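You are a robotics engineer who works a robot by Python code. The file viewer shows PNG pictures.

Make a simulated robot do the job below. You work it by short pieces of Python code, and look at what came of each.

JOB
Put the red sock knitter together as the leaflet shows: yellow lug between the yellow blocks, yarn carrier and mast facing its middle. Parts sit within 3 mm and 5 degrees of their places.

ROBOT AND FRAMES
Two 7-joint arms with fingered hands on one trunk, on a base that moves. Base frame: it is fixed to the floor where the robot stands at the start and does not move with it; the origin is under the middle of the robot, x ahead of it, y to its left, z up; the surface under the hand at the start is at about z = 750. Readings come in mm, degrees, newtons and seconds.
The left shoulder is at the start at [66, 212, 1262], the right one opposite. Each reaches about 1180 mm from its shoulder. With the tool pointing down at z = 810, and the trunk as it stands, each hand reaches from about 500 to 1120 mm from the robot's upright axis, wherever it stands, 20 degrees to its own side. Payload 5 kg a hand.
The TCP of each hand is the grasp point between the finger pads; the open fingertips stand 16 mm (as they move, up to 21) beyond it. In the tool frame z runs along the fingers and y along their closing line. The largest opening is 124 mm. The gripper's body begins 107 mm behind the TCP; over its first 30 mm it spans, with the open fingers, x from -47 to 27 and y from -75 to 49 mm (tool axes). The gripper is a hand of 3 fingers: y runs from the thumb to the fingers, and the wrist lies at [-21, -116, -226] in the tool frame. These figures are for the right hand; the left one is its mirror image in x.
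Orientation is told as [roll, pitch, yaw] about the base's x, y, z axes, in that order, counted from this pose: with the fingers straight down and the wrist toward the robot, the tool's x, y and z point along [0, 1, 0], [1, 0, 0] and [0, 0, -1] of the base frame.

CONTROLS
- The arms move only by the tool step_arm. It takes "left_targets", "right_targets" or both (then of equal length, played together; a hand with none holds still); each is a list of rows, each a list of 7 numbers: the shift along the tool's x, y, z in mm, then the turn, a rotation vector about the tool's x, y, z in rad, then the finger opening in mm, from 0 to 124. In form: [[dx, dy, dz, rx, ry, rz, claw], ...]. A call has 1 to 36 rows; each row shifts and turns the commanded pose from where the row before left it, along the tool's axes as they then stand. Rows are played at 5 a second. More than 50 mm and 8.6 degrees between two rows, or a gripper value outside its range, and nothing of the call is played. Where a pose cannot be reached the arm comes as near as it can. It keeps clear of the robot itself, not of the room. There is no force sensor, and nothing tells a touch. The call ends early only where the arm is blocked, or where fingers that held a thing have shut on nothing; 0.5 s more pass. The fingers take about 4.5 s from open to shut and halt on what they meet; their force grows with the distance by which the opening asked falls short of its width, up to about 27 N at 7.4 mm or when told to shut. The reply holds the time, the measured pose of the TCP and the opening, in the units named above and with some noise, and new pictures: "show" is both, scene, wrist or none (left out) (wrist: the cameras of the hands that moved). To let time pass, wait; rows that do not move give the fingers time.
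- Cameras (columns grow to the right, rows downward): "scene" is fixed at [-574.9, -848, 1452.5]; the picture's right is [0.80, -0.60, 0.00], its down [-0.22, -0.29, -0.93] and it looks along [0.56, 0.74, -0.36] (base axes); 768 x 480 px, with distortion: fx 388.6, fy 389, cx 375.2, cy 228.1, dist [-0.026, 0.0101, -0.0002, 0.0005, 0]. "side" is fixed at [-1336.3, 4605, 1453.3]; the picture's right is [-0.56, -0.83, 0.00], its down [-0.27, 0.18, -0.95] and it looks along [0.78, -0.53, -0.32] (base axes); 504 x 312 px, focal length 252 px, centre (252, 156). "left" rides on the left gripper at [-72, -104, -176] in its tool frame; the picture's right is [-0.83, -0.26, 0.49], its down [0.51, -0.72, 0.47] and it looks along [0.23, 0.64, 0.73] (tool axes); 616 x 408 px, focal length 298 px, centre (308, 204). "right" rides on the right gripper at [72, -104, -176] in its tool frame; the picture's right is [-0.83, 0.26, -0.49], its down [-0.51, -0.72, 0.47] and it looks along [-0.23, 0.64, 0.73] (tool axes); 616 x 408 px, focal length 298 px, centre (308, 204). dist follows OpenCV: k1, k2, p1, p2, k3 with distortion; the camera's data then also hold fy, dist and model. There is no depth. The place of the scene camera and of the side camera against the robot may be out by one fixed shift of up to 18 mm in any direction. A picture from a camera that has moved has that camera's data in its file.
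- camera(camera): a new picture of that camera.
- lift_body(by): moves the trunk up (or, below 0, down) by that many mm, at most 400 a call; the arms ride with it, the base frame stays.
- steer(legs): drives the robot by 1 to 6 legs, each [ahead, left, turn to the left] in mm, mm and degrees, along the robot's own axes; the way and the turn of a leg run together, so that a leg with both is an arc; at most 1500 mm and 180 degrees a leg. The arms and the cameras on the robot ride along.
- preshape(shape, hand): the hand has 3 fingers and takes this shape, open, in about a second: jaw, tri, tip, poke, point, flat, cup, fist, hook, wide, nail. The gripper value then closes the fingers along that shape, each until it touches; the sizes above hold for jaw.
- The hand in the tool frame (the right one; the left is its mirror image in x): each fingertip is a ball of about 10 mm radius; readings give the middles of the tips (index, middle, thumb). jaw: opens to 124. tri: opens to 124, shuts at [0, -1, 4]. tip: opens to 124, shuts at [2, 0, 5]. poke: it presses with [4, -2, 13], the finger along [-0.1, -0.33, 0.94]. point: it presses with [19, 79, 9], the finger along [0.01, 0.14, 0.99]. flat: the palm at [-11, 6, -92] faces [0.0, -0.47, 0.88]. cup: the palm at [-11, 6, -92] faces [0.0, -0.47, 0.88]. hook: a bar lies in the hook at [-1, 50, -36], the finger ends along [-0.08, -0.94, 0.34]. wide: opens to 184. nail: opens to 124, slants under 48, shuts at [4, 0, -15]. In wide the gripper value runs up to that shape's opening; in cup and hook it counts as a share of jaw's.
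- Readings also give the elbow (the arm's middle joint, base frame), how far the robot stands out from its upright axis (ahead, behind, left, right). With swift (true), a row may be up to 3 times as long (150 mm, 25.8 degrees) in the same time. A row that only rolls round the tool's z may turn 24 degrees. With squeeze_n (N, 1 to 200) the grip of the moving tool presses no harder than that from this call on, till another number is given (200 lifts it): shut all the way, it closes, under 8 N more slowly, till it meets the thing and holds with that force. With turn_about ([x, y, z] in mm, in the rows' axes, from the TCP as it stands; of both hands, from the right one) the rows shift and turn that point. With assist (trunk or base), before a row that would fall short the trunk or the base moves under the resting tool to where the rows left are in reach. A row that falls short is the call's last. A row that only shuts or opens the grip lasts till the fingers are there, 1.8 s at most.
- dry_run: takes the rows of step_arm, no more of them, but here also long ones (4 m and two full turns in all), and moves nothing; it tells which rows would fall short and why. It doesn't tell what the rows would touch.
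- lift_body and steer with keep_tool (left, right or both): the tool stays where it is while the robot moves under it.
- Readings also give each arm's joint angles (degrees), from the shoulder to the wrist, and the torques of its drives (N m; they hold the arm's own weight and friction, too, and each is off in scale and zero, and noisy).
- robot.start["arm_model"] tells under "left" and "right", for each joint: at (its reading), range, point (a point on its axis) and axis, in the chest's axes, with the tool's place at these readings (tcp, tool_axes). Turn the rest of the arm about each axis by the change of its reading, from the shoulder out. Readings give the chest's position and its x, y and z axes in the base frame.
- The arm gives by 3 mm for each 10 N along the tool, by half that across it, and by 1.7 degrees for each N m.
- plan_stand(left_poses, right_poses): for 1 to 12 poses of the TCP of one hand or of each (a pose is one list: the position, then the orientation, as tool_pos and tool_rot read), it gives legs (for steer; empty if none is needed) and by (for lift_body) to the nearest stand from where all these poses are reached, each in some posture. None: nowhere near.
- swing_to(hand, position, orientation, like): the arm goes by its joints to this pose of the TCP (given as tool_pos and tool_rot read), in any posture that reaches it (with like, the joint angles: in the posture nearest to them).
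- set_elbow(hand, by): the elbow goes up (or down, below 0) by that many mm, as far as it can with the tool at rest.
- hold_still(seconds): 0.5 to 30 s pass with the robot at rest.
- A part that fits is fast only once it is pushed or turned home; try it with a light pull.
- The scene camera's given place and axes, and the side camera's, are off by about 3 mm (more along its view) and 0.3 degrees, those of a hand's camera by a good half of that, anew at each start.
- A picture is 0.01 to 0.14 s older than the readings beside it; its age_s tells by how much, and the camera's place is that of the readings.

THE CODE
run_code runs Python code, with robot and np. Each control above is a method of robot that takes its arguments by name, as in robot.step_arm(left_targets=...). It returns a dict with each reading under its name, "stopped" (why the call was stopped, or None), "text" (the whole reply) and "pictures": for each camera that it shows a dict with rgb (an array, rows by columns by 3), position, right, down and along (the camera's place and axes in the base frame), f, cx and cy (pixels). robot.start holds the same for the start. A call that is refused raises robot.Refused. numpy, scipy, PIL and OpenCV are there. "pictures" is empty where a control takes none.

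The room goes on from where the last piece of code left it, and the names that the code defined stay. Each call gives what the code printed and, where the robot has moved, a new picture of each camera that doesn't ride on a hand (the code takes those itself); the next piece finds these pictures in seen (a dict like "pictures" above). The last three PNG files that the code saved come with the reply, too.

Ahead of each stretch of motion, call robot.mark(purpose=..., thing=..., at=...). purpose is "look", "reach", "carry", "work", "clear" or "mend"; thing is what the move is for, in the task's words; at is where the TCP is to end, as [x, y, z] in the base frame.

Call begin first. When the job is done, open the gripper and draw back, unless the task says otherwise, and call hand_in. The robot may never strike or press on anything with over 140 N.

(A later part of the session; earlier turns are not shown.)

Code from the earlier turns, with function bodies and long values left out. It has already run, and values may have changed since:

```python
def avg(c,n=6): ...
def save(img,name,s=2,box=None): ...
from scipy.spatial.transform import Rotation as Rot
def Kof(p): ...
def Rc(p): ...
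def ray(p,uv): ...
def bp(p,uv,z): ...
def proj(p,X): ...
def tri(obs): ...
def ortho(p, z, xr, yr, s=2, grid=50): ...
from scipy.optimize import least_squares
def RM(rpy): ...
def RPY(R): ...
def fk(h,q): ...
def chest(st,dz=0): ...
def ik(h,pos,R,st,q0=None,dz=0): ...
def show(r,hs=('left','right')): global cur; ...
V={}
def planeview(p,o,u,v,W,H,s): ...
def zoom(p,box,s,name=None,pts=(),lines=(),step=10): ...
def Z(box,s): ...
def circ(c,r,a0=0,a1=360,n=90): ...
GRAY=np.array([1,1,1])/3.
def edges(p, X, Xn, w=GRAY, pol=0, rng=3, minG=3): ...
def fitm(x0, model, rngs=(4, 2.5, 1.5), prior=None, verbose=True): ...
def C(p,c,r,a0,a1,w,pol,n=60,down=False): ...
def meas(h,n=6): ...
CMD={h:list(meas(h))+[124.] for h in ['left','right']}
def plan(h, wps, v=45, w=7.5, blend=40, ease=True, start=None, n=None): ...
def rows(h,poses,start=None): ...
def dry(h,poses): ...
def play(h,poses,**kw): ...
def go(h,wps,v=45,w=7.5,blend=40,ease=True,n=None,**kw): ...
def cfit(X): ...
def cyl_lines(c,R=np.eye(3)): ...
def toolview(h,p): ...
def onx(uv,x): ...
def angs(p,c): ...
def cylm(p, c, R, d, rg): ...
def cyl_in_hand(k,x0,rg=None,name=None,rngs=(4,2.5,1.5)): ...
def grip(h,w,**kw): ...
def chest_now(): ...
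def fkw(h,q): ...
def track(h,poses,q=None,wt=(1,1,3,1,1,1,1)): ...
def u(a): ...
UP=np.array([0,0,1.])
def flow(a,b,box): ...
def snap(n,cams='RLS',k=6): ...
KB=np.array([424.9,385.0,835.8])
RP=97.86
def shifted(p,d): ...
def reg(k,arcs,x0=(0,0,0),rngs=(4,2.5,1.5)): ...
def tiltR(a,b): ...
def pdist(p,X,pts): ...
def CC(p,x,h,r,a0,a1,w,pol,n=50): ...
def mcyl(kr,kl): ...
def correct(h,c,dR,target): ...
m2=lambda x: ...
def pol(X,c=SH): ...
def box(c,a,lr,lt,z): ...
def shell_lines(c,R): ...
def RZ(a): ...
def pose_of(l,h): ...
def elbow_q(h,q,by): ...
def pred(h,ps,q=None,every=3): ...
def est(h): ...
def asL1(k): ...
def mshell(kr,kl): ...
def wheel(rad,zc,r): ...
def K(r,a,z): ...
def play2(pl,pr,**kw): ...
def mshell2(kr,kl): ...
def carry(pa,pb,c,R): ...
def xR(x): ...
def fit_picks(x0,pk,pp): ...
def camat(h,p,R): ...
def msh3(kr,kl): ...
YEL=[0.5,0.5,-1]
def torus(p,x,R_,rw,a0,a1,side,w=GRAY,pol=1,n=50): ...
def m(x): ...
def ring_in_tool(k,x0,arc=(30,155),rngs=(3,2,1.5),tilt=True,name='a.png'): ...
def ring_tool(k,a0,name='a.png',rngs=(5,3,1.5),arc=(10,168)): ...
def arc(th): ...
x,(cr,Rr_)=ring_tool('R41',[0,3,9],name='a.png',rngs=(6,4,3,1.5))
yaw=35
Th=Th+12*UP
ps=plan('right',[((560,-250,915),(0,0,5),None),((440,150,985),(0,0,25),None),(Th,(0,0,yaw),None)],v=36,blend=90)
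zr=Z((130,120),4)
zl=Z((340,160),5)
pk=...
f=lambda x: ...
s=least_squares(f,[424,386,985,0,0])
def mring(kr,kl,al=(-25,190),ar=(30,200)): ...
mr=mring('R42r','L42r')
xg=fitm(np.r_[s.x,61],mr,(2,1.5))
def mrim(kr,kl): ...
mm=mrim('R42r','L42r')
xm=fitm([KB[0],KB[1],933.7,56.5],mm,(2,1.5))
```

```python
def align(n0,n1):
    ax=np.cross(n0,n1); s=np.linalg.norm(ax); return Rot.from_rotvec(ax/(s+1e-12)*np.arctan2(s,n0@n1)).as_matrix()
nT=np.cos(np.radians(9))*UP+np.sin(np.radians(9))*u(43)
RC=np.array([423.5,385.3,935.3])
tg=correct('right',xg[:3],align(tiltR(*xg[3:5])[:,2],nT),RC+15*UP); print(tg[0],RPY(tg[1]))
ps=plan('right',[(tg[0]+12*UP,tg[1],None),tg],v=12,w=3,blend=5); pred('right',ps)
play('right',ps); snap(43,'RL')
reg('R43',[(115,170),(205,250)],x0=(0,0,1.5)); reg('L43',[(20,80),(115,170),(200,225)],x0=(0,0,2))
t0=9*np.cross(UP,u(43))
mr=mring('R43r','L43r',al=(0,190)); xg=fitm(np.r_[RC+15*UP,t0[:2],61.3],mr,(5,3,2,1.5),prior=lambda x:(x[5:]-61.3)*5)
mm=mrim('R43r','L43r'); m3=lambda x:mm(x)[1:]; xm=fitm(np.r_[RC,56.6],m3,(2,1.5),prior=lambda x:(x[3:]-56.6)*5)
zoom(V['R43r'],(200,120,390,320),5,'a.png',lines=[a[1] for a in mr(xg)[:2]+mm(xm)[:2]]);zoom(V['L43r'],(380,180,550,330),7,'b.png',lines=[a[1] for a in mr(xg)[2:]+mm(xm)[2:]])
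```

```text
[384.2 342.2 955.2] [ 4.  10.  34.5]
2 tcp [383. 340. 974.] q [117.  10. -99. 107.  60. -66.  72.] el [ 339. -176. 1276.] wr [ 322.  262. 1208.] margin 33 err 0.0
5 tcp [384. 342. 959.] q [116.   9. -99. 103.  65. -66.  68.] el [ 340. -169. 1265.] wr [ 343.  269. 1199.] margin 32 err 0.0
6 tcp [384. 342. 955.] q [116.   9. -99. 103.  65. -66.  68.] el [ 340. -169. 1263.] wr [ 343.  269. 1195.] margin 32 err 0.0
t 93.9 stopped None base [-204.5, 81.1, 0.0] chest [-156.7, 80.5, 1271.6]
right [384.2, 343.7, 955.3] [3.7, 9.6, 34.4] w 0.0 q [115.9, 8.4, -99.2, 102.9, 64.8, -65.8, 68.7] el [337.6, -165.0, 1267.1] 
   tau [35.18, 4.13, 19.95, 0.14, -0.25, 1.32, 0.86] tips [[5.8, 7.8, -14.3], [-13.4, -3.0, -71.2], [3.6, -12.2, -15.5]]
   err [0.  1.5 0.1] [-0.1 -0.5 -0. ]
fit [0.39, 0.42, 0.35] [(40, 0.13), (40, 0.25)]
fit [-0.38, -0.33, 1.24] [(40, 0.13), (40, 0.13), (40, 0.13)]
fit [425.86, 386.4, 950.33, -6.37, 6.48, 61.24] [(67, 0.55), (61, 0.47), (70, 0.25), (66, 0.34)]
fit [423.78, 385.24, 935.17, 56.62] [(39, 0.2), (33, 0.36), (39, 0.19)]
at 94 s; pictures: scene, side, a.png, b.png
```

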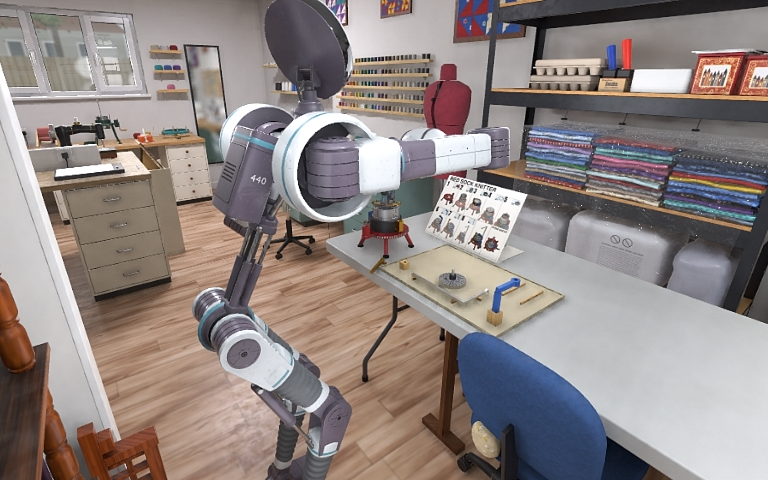

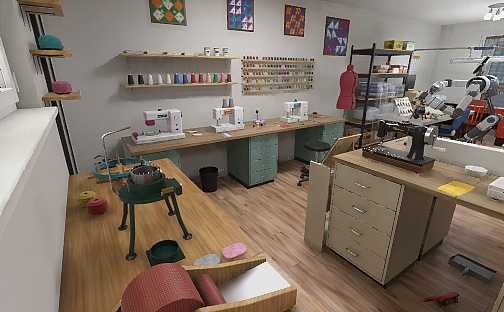

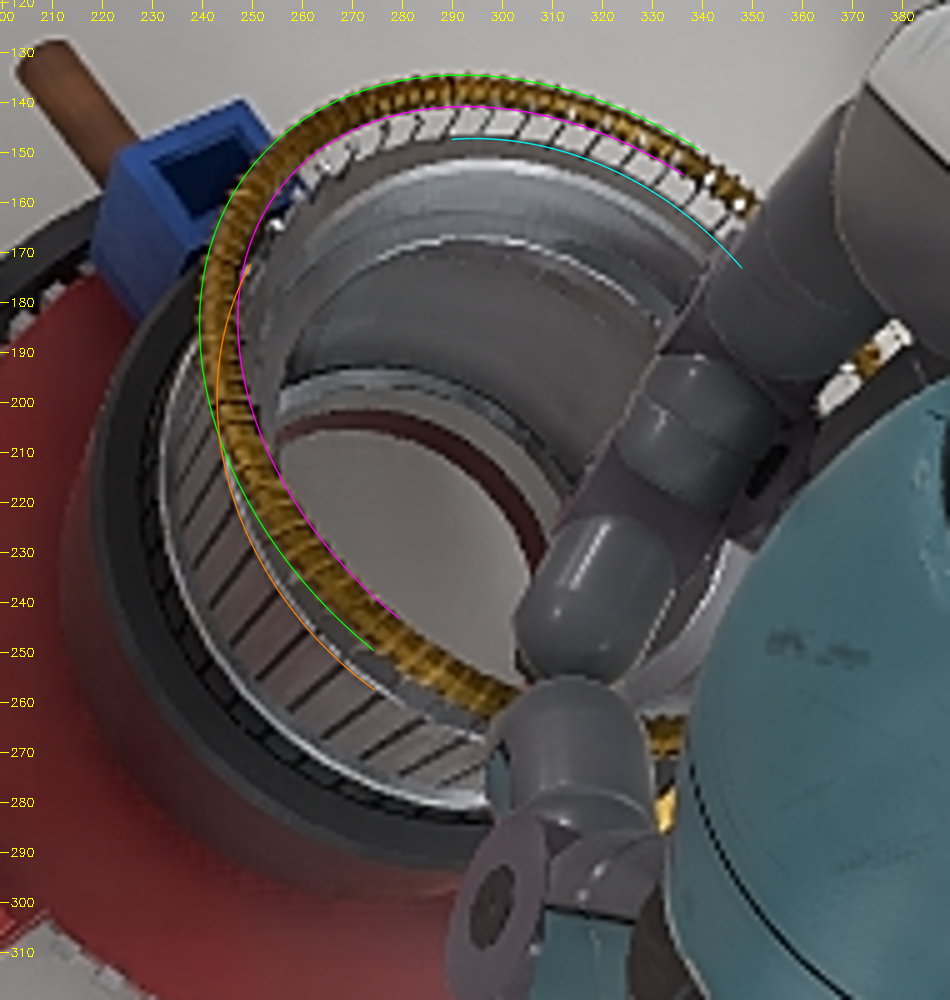

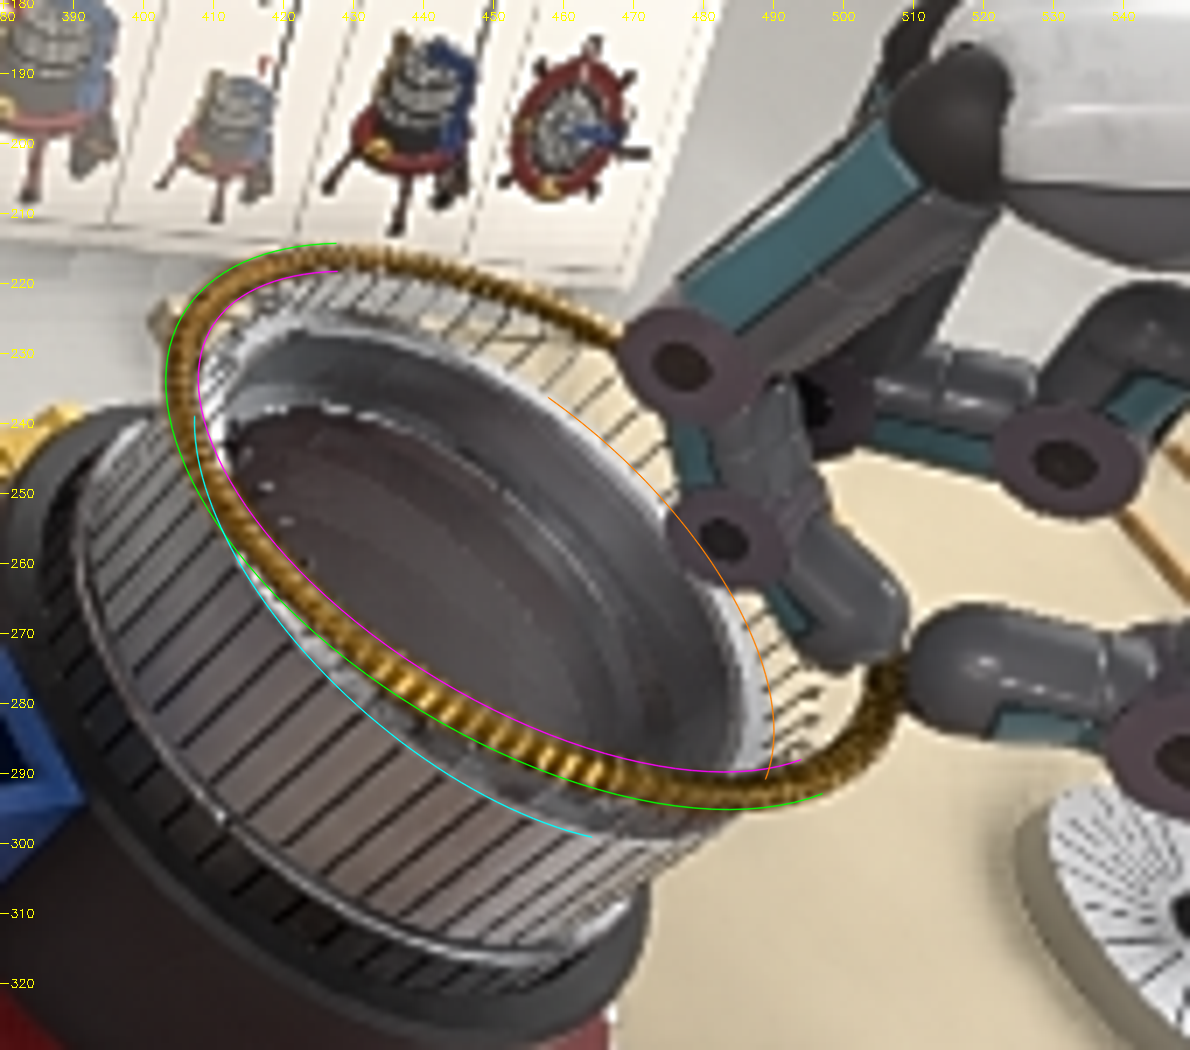

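```python
p=CMD['right'][0].copy(); R_=CMD['right'][1]; d=np.array([-2.3,-1.0,0])
play('right',[(p+d*a-UP*z,R_,0.) for a,z in [(0.25,3),(0.5,7),(0.8,9.5),(1,11)]]); snap(44,'RL')
reg('R44',[(115,170),(205,250)],x0=(0,0,1.)); reg('L44',[(20,80),(115,170),(200,225)],x0=(0,0,2))
mr=mring('R44r','L44r',al=(40,190),ar=(80,200)); xg=fitm(np.r_[RC+4.5*UP,t0[:2],61.3],mr,(3,2,1.5),prior=lambda x:np.r_[(x[5:]-61.3)*5,(x[3:5]-[-6.4,6.5])*5])
zoom(V['R44r'],(200,110,390,310),5,'a.png',lines=[a[1] for a in mr(xg)[:2]]);zoom(V['L44r'],(380,180,550,330),7,'b.png',lines=[a[1] for a in mr(xg)[2:]])
print(flow('R43','R44',(236,160,300,265)))
```

```text
t 94.9 stopped None base [-204.5, 81.1, 0.0] chest [-156.6, 80.6, 1271.7]
right [382.8, 342.4, 946.0] [3.7, 9.6, 34.4] w 0.0 q [115.2, 8.5, -99.6, 103.1, 63.7, -65.6, 69.1] el [338.0, -169.0, 1258.8] 
   tau [36.44, 4.72, 18.29, 2.08, 0.0, 1.35, 0.56] tips [[5.8, 7.8, -14.3], [-13.4, -3.0, -71.2], [3.6, -12.2, -15.5]]
   err [0.9 1.2 1.8] [-0.1 -0.5 -0. ]
fit [-0.71, -0.57, 0.88] [(40, 0.12), (40, 0.23)]
fit [-0.52, -0.11, 1.52] [(40, 0.12), (40, 0.13), (40, 0.19)]
fit [423.91, 385.09, 941.85, -6.4, 5.67, 61.27] [(68, 0.52), (64, 0.49), (70, 0.27), (70, 0.38)]
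((-0.6525000743243439, -0.671495213822773), 0.22394012711640096)
at 95 s; pictures: scene, side, a.png, b.png
```

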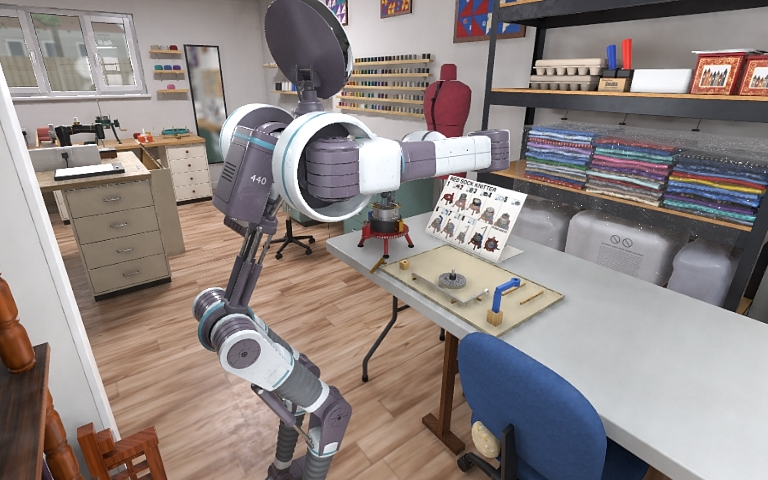

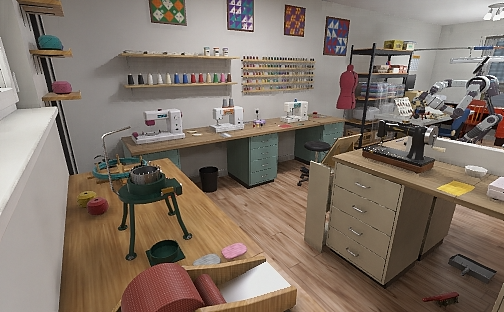

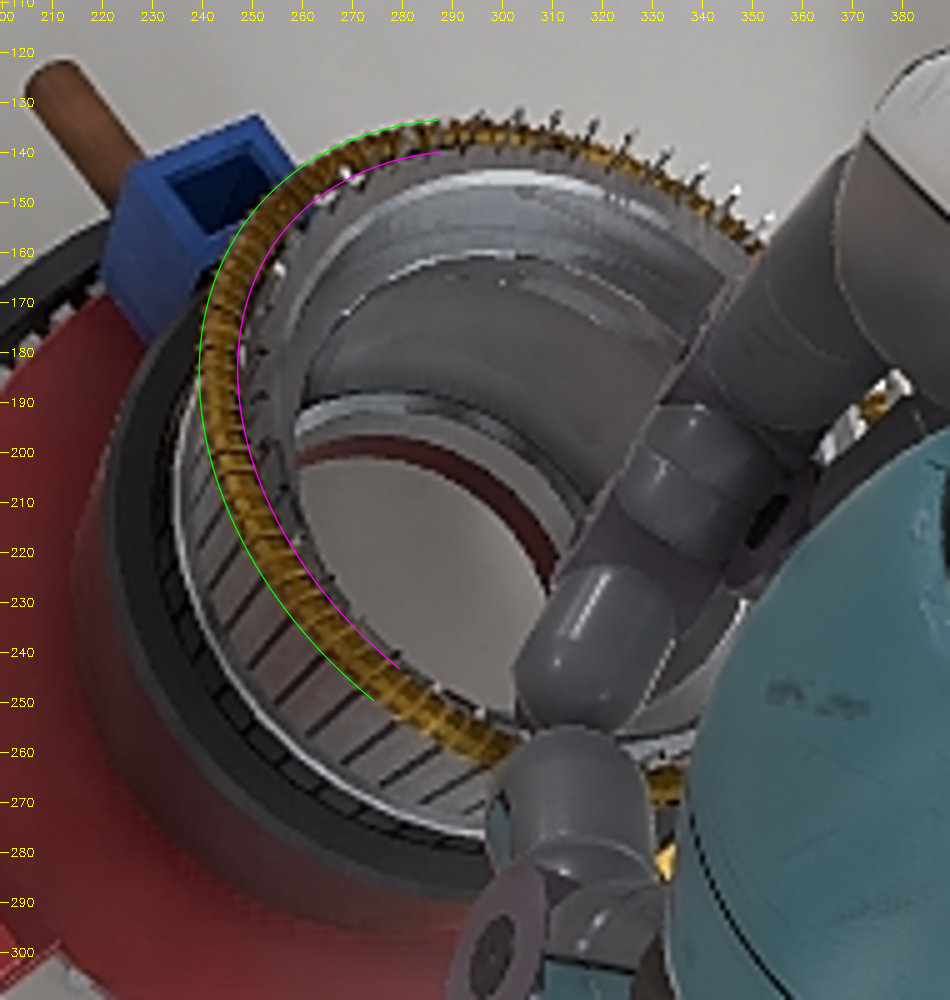

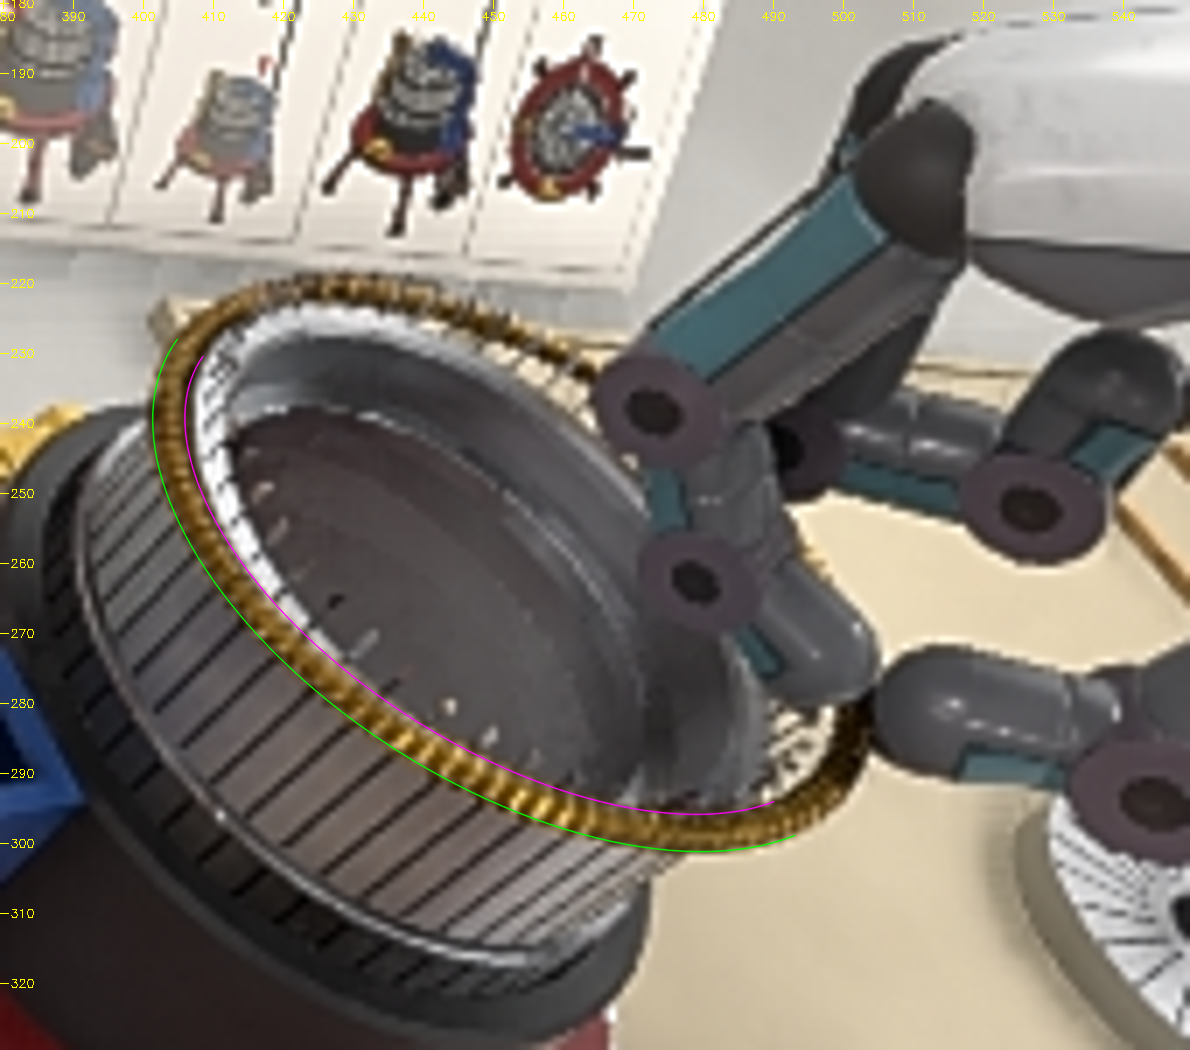

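```python
n1=np.cos(np.radians(7.5))*UP+np.sin(np.radians(7.5))*u(45)
tg=correct('right',xg[:3],align(tiltR(*xg[3:5])[:,2],n1),xg[:3]+[1.0,0,-2.8])
go('right',[tg],n=3); snap(45,'RL')
reg('R45',[(115,170),(205,250)],x0=(0,0,1.)); reg('L45',[(20,80),(115,170),(200,225)],x0=(0,0,2))
mr=mring('R45r','L45r',al=(40,190),ar=(90,200)); xg=fitm(np.r_[xg[:3]+[1,0,-2.8],-5.3,5.3,61.3],mr,(3,2,1.5),prior=lambda x:np.r_[(x[5:]-61.3)*5])
zoom(V['R45r'],(200,110,390,310),5,'a.png',lines=[a[1] for a in mr(xg)[:2]]);zoom(V['L45r'],(380,180,550,330),7,'b.png',lines=[a[1] for a in mr(xg)[2:]])
```

```text
t 95.9 stopped None base [-204.5, 81.1, 0.0] chest [-157.1, 80.3, 1271.7]
right [382.9, 344.0, 943.9] [4.7, 9.0, 34.5] w 0.0 q [114.6, 9.0, -99.5, 103.2, 63.0, -64.8, 69.3] el [337.5, -172.7, 1252.4] 
   tau [34.07, 2.88, 16.26, 1.38, 0.29, 1.36, 0.39] tips [[7.5, 6.9, -15.6], [-13.4, -3.0, -71.2], [2.8, -12.8, -15.0]]
   err [0.1 2.8 3.6] [-0.  -0.1 -0. ]
fit [-0.5, 1.19, 0.43] [(40, 0.23), (40, 0.25)]
fit [-0.56, -0.2, 1.54] [(40, 0.13), (40, 0.19), (40, 0.25)]
fit [425.67, 386.05, 938.58, 2.09, 6.12, 61.3] [(65, 0.37), (56, 0.5), (23, 0.52), (22, 0.39)]
at 96 s; pictures: scene, side, a.png, b.png
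```

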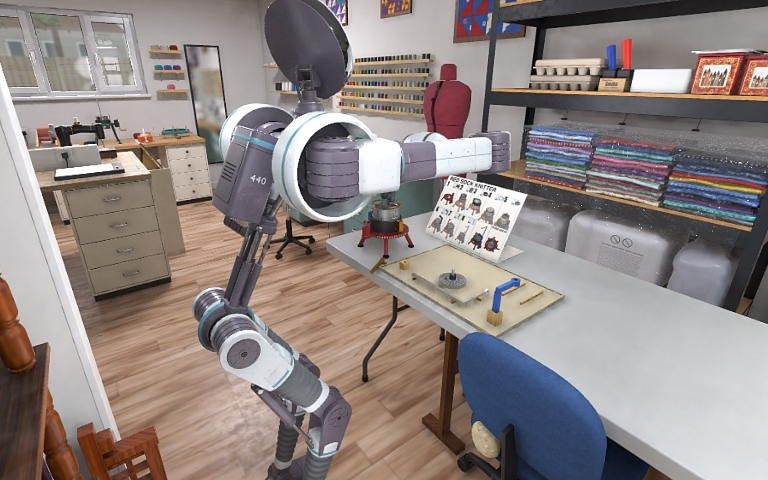

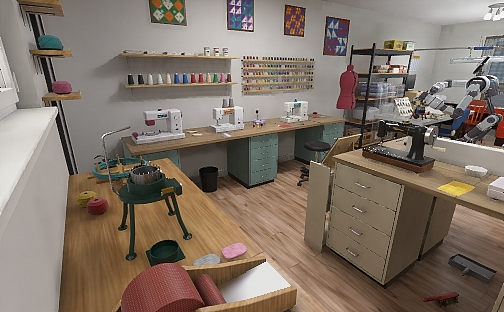

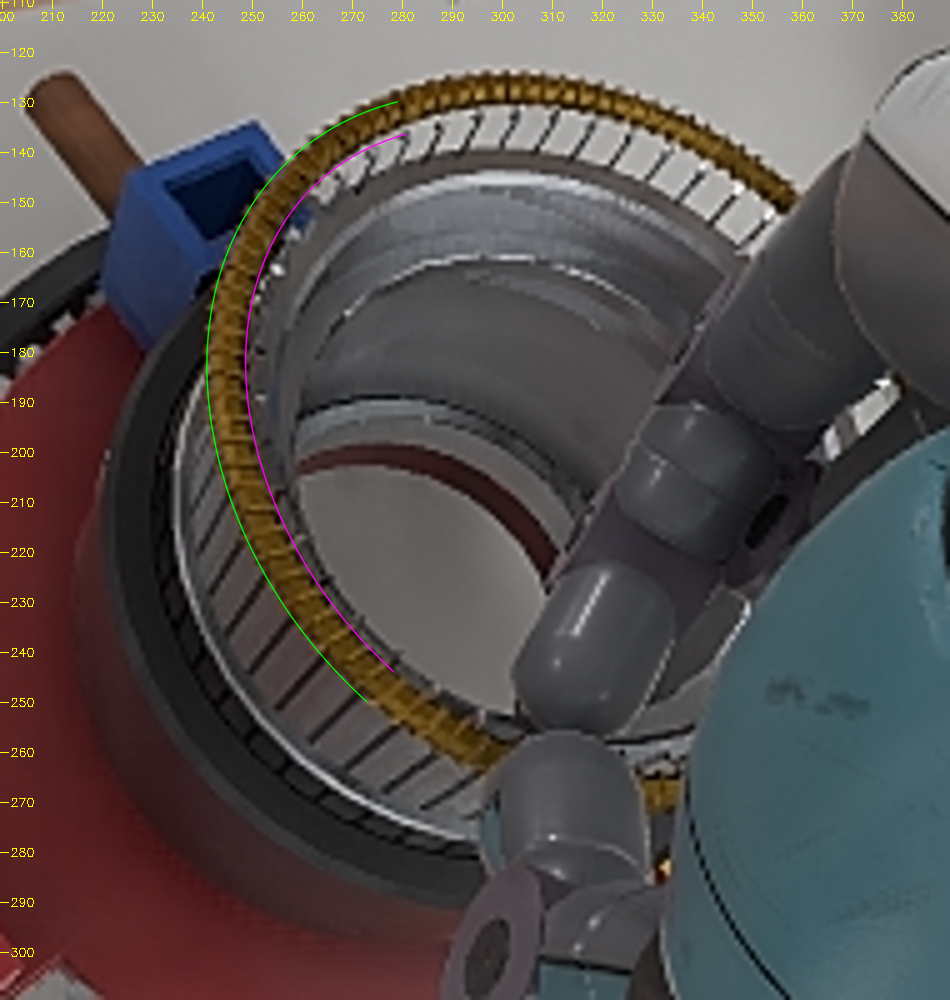

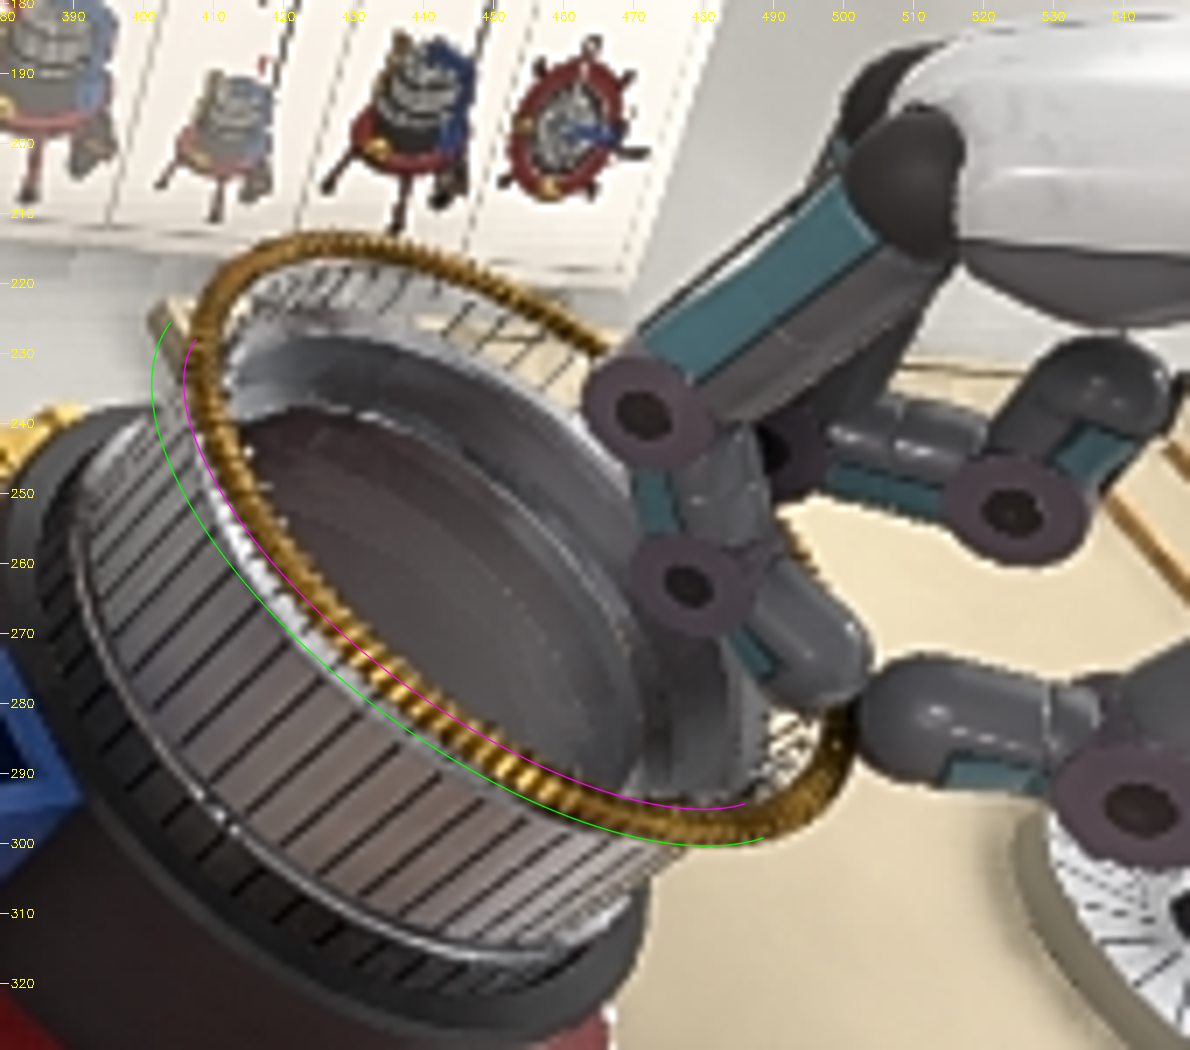

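```python
mr=mring('R45r','L45r',al=(-25,195),ar=(30,200)); xg=fitm(np.r_[425.5,386,946,-2,2,61.3],mr,(4,3,2,1.5),prior=lambda x:np.r_[(x[5:]-61.3)*5])
def mled(x):
    y=np.r_[x[:3],0,0]; return [CC(V['R45r'],y,0,56.6,15,75,GRAY,1),CC(V['L45r'],y,0,56.6,85,140,GRAY,-1),CC(V['L45r'],y,0,56.6,285,320,GRAY,0),CC(V['R45r'],y,-17,43.9,10,100,GRAY,1),CC(V['L45r'],y,-17,43.9,-40,30,GRAY,1),CC(V['R45r'],y,-35.5,60,125,205,GRAY,-1),CC(V['L45r'],y,-35.5,60,70,170,GRAY,-1)]
xm=fitm(RC,mled,(2,1.5))
zoom(V['R45r'],(200,110,390,310),5,'a.png',lines=[a[1] for a in mr(xg)[:2]+mled(xm) if a[0] is V['R45r']]);zoom(V['L45r'],(380,180,550,330),7,'b.png',lines=[a[1] for a in mr(xg)[2:]+mled(xm) if a[0] is V['L45r']])
```

```text
fit [425.14, 385.16, 946.91, 0.39, -0.74, 61.11] [(57, 0.87), (67, 0.37), (70, 0.33), (70, 0.22)]
fit [424.13, 385.8, 935.21] [(48, 0.22), (49, 0.4), (22, 0.47), (41, 0.25), (49, 0.18), (50, 0.18), (49, 0.6)]
at 96 s; pictures: a.png, b.png
```

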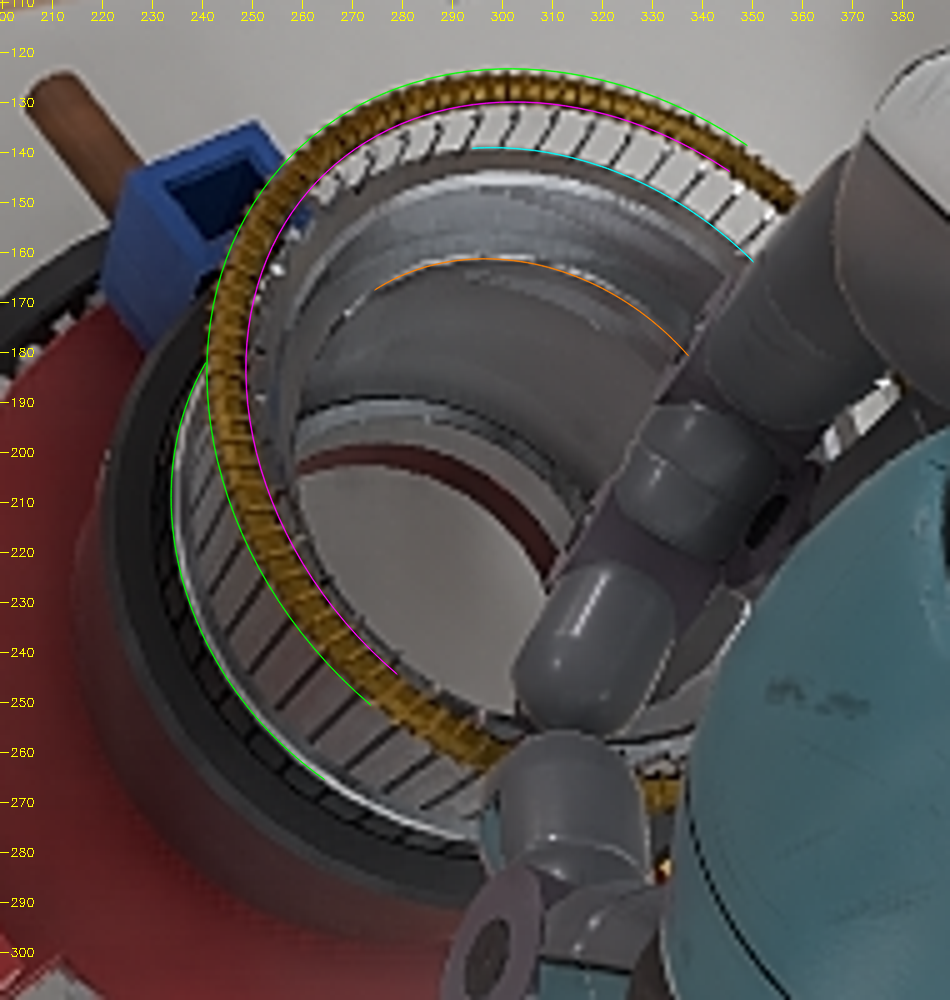

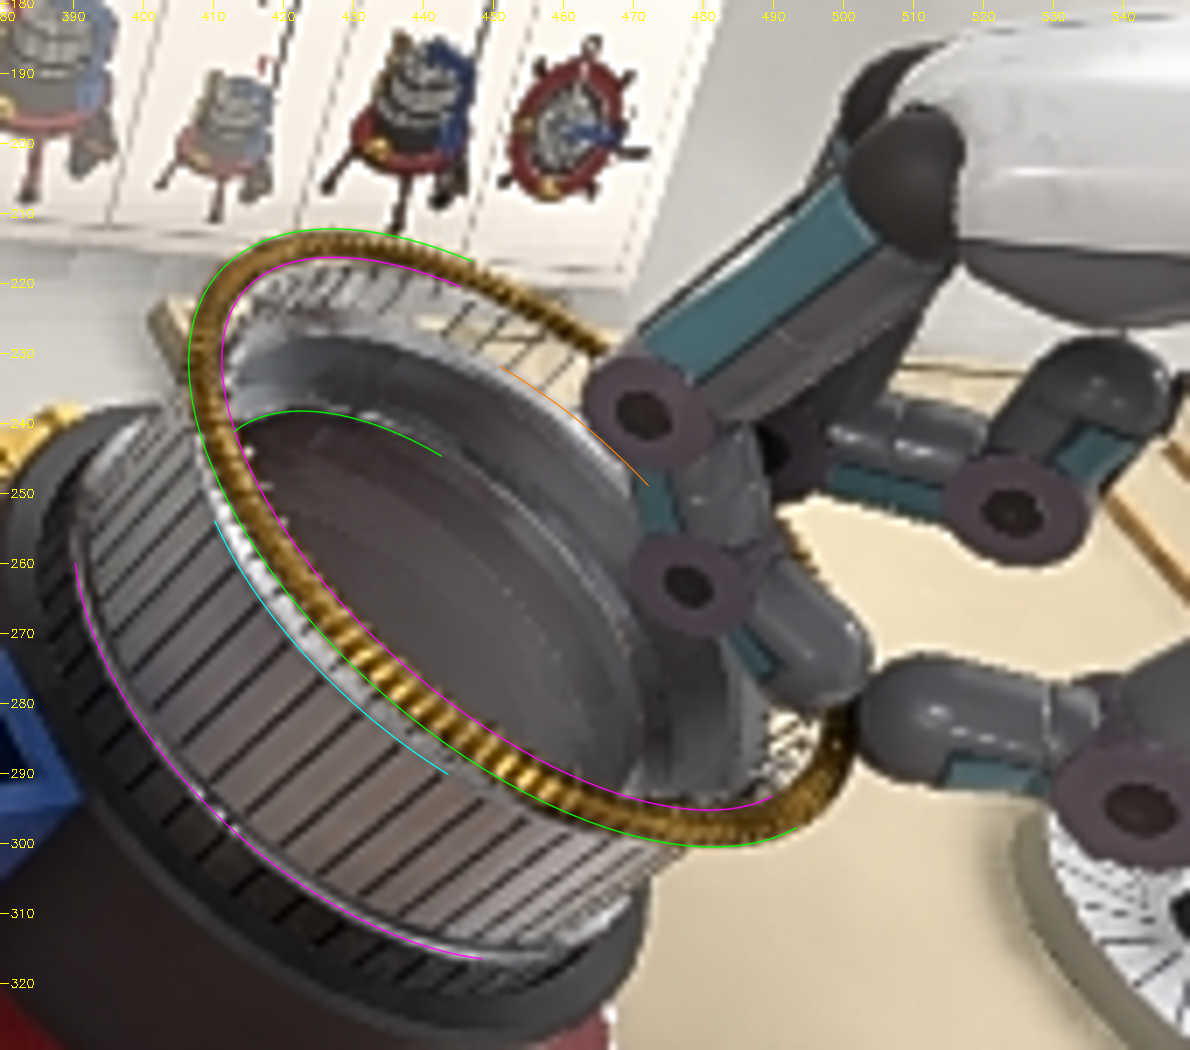

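```python
robot.mark(purpose='clear',thing='spring ring',at=(CMD['right'][0]+40*UP).tolist())
p=CMD['right'][0]+[-0.7,0.2,0.3]; R_=CMD['right'][1]
play('right',[(p,R_,0.),(p,R_,16.)],squeeze_n=8); snap(46,'RL')
zoom(V['R46'],(200,110,390,310),5,'a.png');zoom(V['L46'],(370,190,540,340),7,'b.png')
```

```text
t 97.7 stopped None base [-204.5, 81.1, 0.0] chest [-156.9, 80.5, 1271.6]
right [381.0, 342.2, 941.0] [4.6, 9.0, 34.5] w 17.3 q [114.5, 8.9, -99.6, 103.4, 62.7, -64.9, 69.5] el [335.2, -171.8, 1252.5] 
   tau [35.71, 3.27, 19.59, 0.47, -0.18, 1.09, 0.73] tips [[4.8, 17.9, -14.3], [-13.7, -5.1, -57.1], [3.0, -19.0, -16.1]]
   err [-1.1  0.8  0.4] [-0.1 -0.1 -0. ]
at 98 s; pictures: scene, side, a.png, b.png
```

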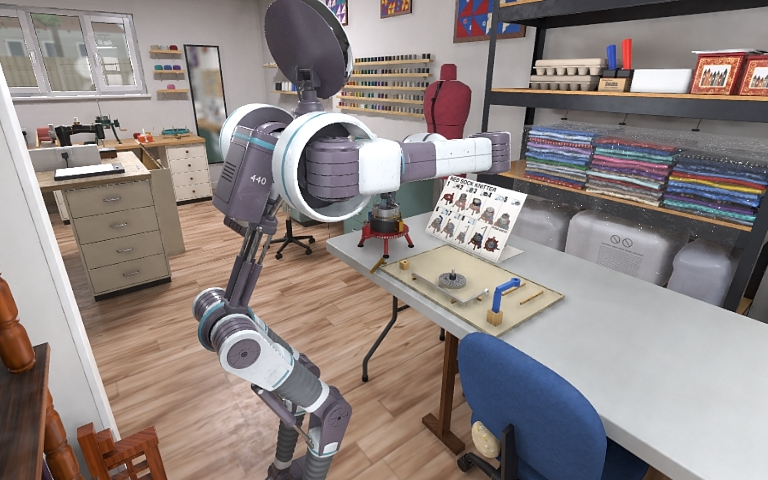

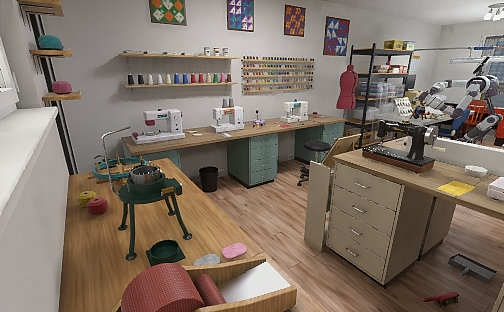

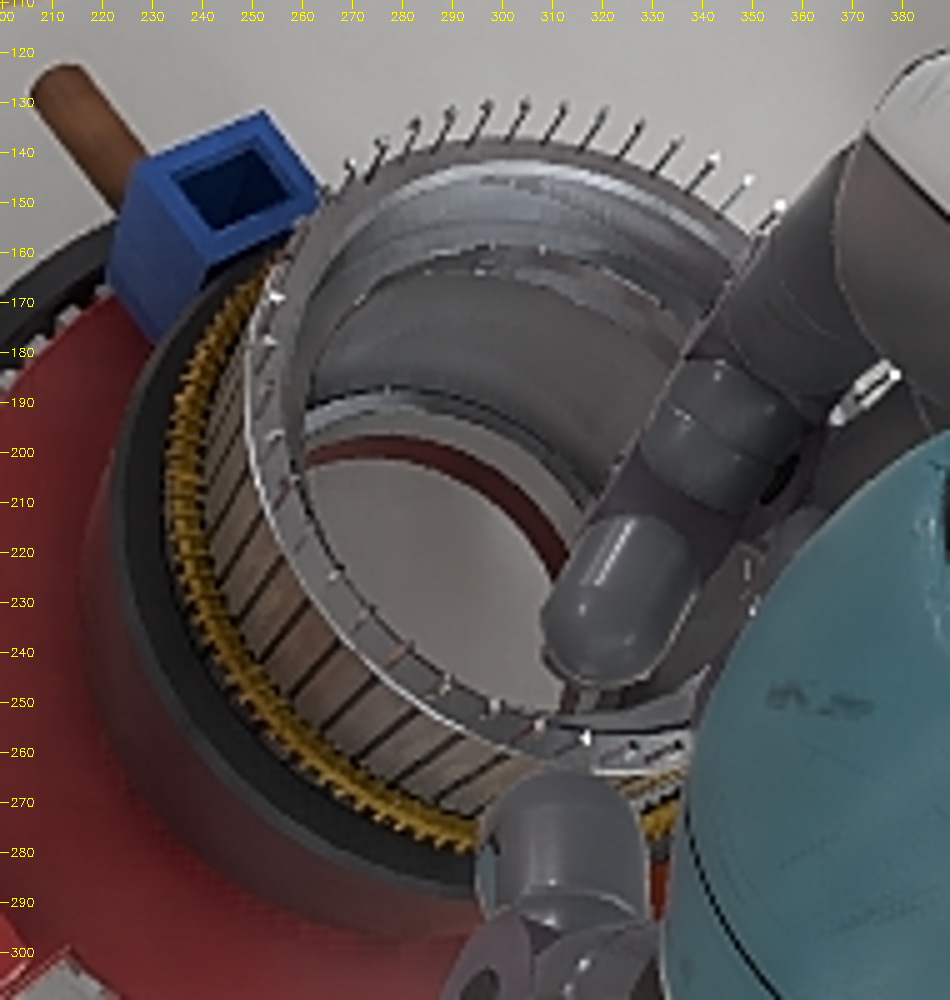

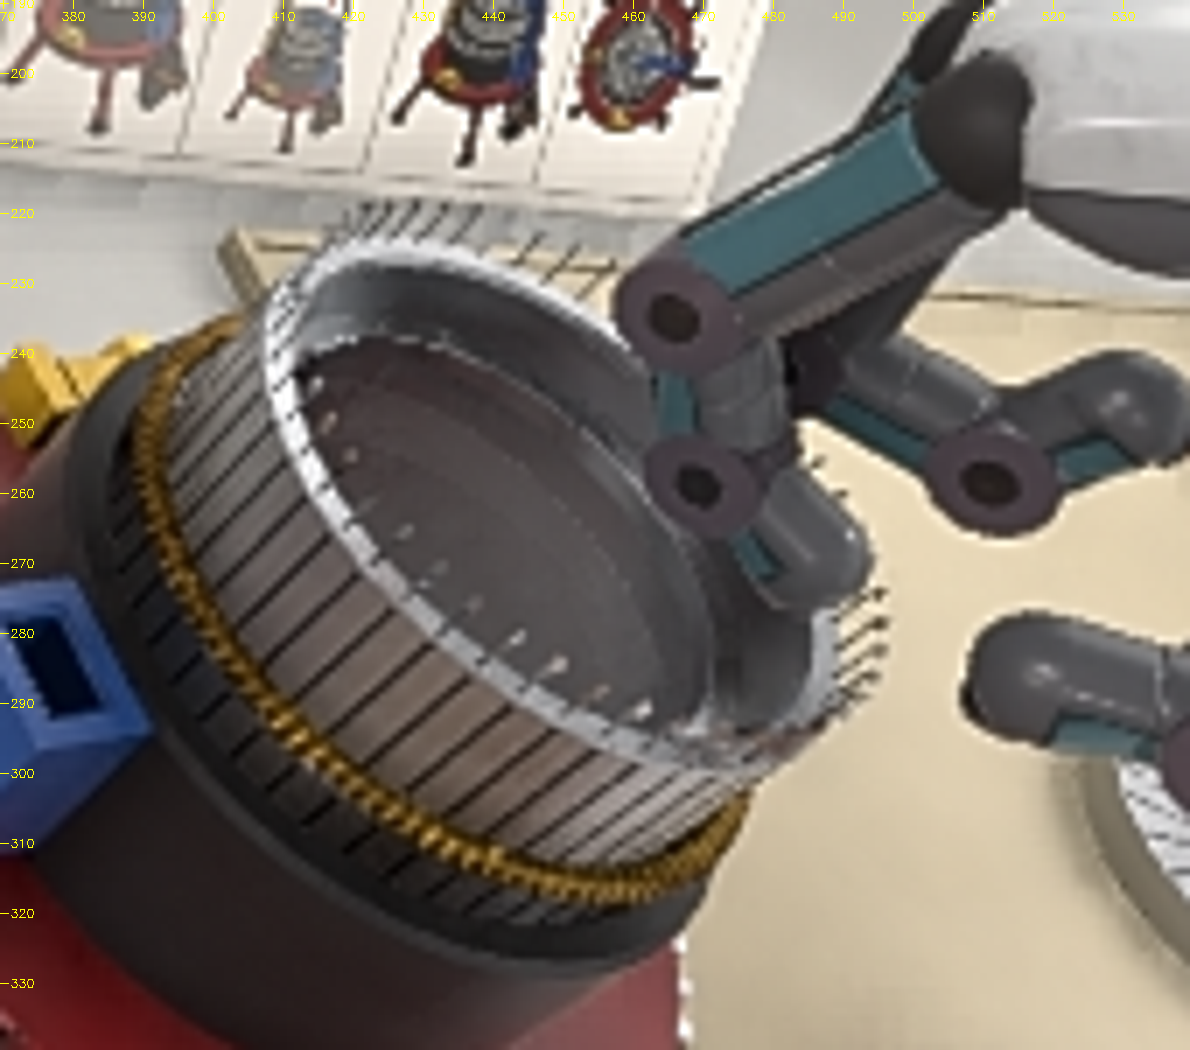

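```python
reg('R46',[(115,170),(205,250)],x0=(0,0,1.)); reg('L46',[(20,80),(115,170),(200,225)],x0=(0,0,2))
mr=mring('R46r','L46r',al=(30,200),ar=(110,205)); xg=fitm(np.r_[424.5,385.5,903,0,0,61.2],mr,(3,2,1.5),prior=lambda x:np.r_[(x[5:]-61.2)*5])
zl=Z((440,210),6)
top=[zl(*a) for a in [(538,530),(580,491),(650,515),(780,660),(813,735),(770,767),(690,735),(600,660),(555,590)]]
bot=[zl(*a) for a in [(511,555),(530,620),(590,695),(670,755),(750,780)]]
zoom(V['R16'],(0,355,140,408),8,'a.png');zoom(V['R23'],(325,370,425,408),8,'b.png')
r16=np.array([(0,773),(45,750),(95,735),(140,728),(190,738),(230,770),(247,810)])/2-.25
r23=np.array([(670,810),(695,773),(740,759),(790,773),(828,812)])/2-.25
f=lambda x:np.r_[pdist(V['L34r'],circ(x[:3],x[3],n=180),top),pdist(V['L34r'],circ((x[0],x[1],x[4]),x[3],n=180),bot),pdist(V['R16'],circ(x[:3],x[3],n=180),r16),pdist(V['R23'],circ(x[:3],x[3],n=180),r23)]
s=least_squares(f,[400,-15,773,49,758]);print(s.x,abs(s.fun).mean()); DL=s.x
for zz in range(770,835,5): print(zz,(proj(V['L34r'],[DL[0],DL[1],zz])-[440,210]+.5)*6)
zoom(V['L34r'],(515,280,595,350),12,'c.png',lines=[circ(DL[:3],DL[3]),circ(DL[:3],12),circ(DL[:3]+16*UP,12),circ(DL[:3]+48*UP,5)])
```

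```text
fit [-0.67, 0.99, 3.29] [(40, 0.13), (31, 0.14)]
fit [-0.51, -0.13, 1.58] [(40, 0.15), (40, 0.19), (40, 0.13)]
fit [424.77, 385.06, 901.42, 2.14, 0.58, 61.18] [(67, 0.72), (63, 0.92), (69, 0.42), (70, 0.34)]
[403.6 -27.8 771.1  49.4 756. ] 1.0340606028663684
770 [673.  617.9]
775 [685.2 611.3]
780 [697.6 604.7]
785 [710.1 598. ]
790 [722.8 591.2]
795 [735.6 584.4]
800 [748.5 577.4]
805 [761.5 570.5]
810 [774.7 563.4]
815 [788.1 556.2]
820 [801.5 549. ]
825 [815.2 541.7]
830 [829.  534.3]
at 98 s; pictures: a.png, b.png, c.png
```

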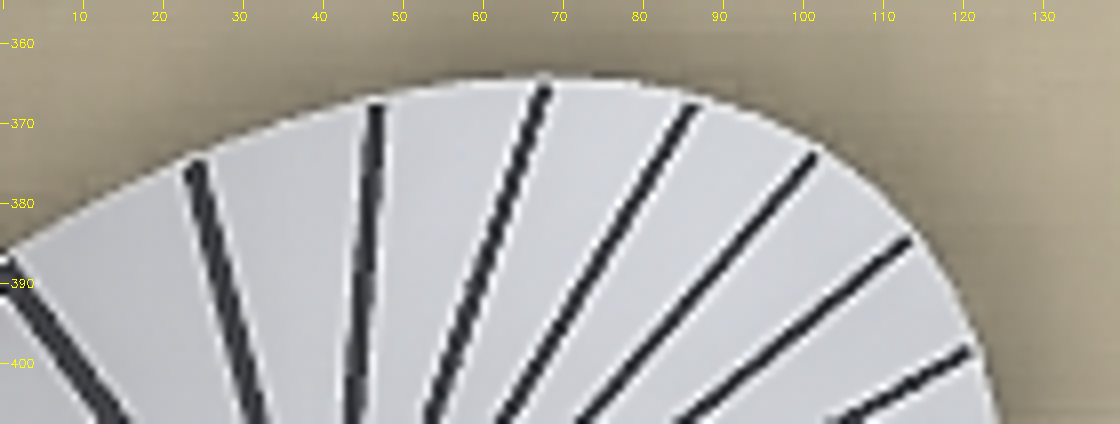

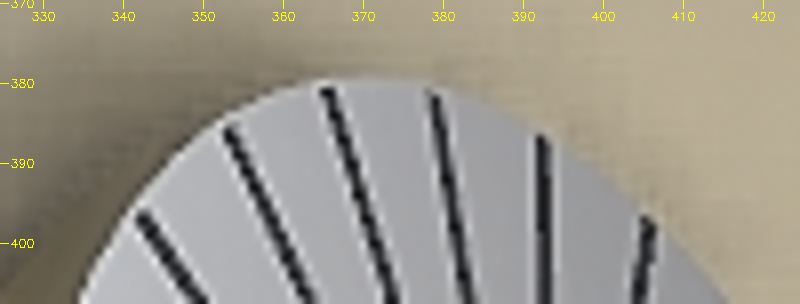

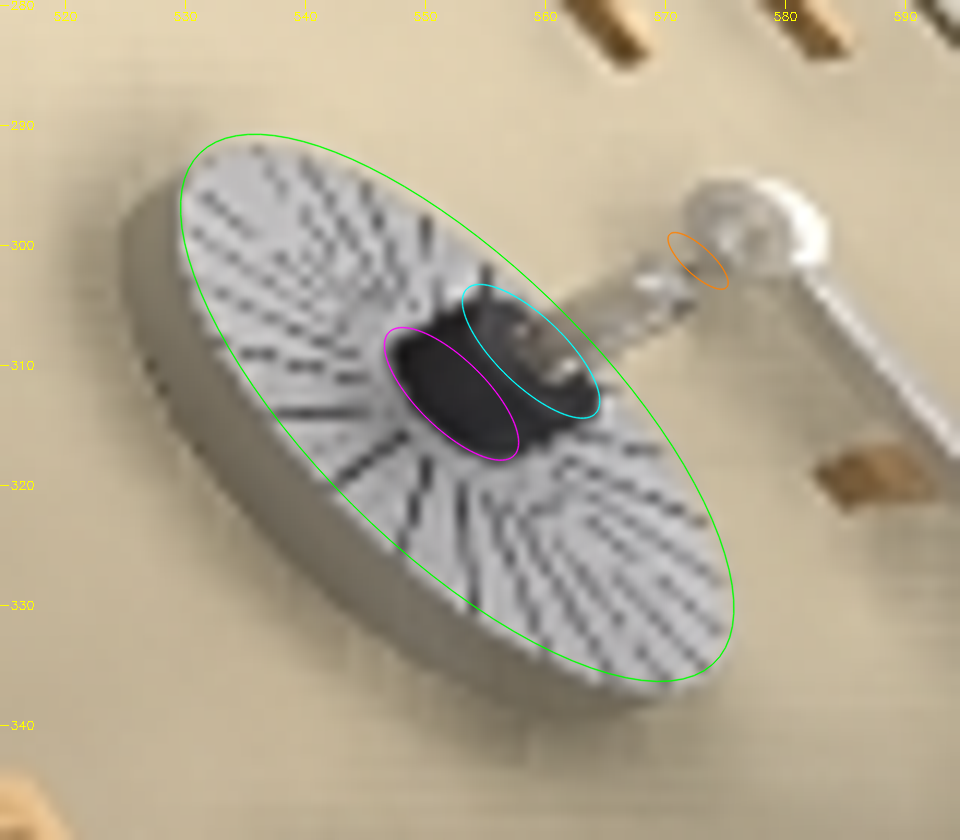

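```python
robot.mark(purpose='reach',thing='ribber dial',at=[403,-28,803])
ps=plan('right',[(CMD['right'][0]+35*UP,None,17),((400,150,975),(0,0,30),60)],blend=25); pred('right',ps)
play('right',ps,squeeze_n=200)
r=robot.preshape(shape='tri',hand='right'); show(r,['right']); CMD['right'][2]=124.
snap(47,'RL')
ps=plan('right',[((400,-28,870),(0,0,20),40)],n=10); ps=[(p,R,40.) for p,R,w in ps]; pred('right',ps)
play('right',ps); snap(48,'RL')
save(V['R47']['rgb'],'a.png',2);save(V['R48']['rgb'],'b.png',2)
```

```text
2 tcp [386. 301. 975.] q [117.  14. -98. 109.  63. -66.  70.] el [ 333. -216. 1275.] wr [ 333.  223. 1212.] margin 35 err 0.0
5 tcp [396. 188. 975.] q [ 118.   28. -101.  121.   54.  -66.   72.] el [ 300. -326. 1278.] wr [ 316.  111. 1204.] margin 23 err 0.0
7 tcp [400. 150. 975.] q [ 118.   33. -102.  124.   51.  -65.   72.] el [ 282. -362. 1277.] wr [ 310.   74. 1201.] margin 20 err 0.0
t 99.9 stopped None base [-204.5, 81.1, 0.0] chest [-157.1, 78.4, 1271.4]
right [398.0, 149.9, 977.8] [-0.3, -0.2, 29.8] w 57.2 q [118.9, 32.5, -102.2, 124.2, 50.9, -65.2, 73.0] el [280.5, -359.4, 1280.9] 
   tau [34.57, 3.49, 17.72, 0.15, -0.36, 1.0, 0.58] tips [[1.4, 40.3, -4.9], [-14.1, -4.2, -57.1], [-0.7, -39.1, -7.1]]
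   err [-2.  -0.1  2.8] [-0.2 -0.3 -0.2]
t 100.8 stopped None base [-204.5, 81.1, 0.0] chest [-157.3, 78.4, 1271.4]
right [397.5, 150.3, 977.7] [0.0, 0.1, 29.7] w 116.0 q [118.9, 32.5, -102.2, 124.1, 51.1, -65.2, 72.9] el [280.5, -359.4, 1280.9] 
   tau [33.62, 3.91, 18.71, 1.41, -0.47, 1.16, 0.8] tips [[11.5, 69.9, 3.8], [-12.9, 65.8, 6.2], [0.8, -71.1, 3.3]]
2 tcp [400. 105. 949.] q [ 117.   38. -104.  126.   47.  -64.   73.] el [ 261. -398. 1266.] wr [ 307.   33. 1174.] margin 18 err 0.0
5 tcp [400.  39. 909.] q [ 114.   45. -107.  128.   42.  -61.   74.] el [ 222. -449. 1245.] wr [ 303.  -27. 1135.] margin 16 err 0.0
8 tcp [400. -21. 874.] q [ 111.   52. -109.  128.   37.  -58.   74.] el [ 182. -488. 1230.] wr [ 299.  -81. 1100.] margin 16 err 0.0
9 tcp [400. -28. 870.] q [ 111.   53. -109.  128.   37.  -58.   74.] el [ 177. -493. 1228.] wr [ 298.  -88. 1096.] margin 16 err 0.0
t 106.6 stopped None base [-204.5, 81.1, 0.0] chest [-157.3, 78.2, 1271.5]
right [397.2, -27.3, 871.8] [0.2, -0.2, 19.9] w 37.0 q [110.8, 52.8, -109.3, 128.2, 36.3, -58.2, 74.0] el [173.1, -494.1, 1226.9] 
   tau [28.46, 5.49, 16.5, 5.59, -0.4, 1.13, 0.56] tips [[11.9, 28.7, 5.0], [-12.3, 28.9, 4.0], [0.5, -29.8, 4.0]]
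   err [-2.8  0.7  1.8] [ 0.3 -0.1 -0.1]
at 107 s; pictures: scene, side, a.png, b.png
```

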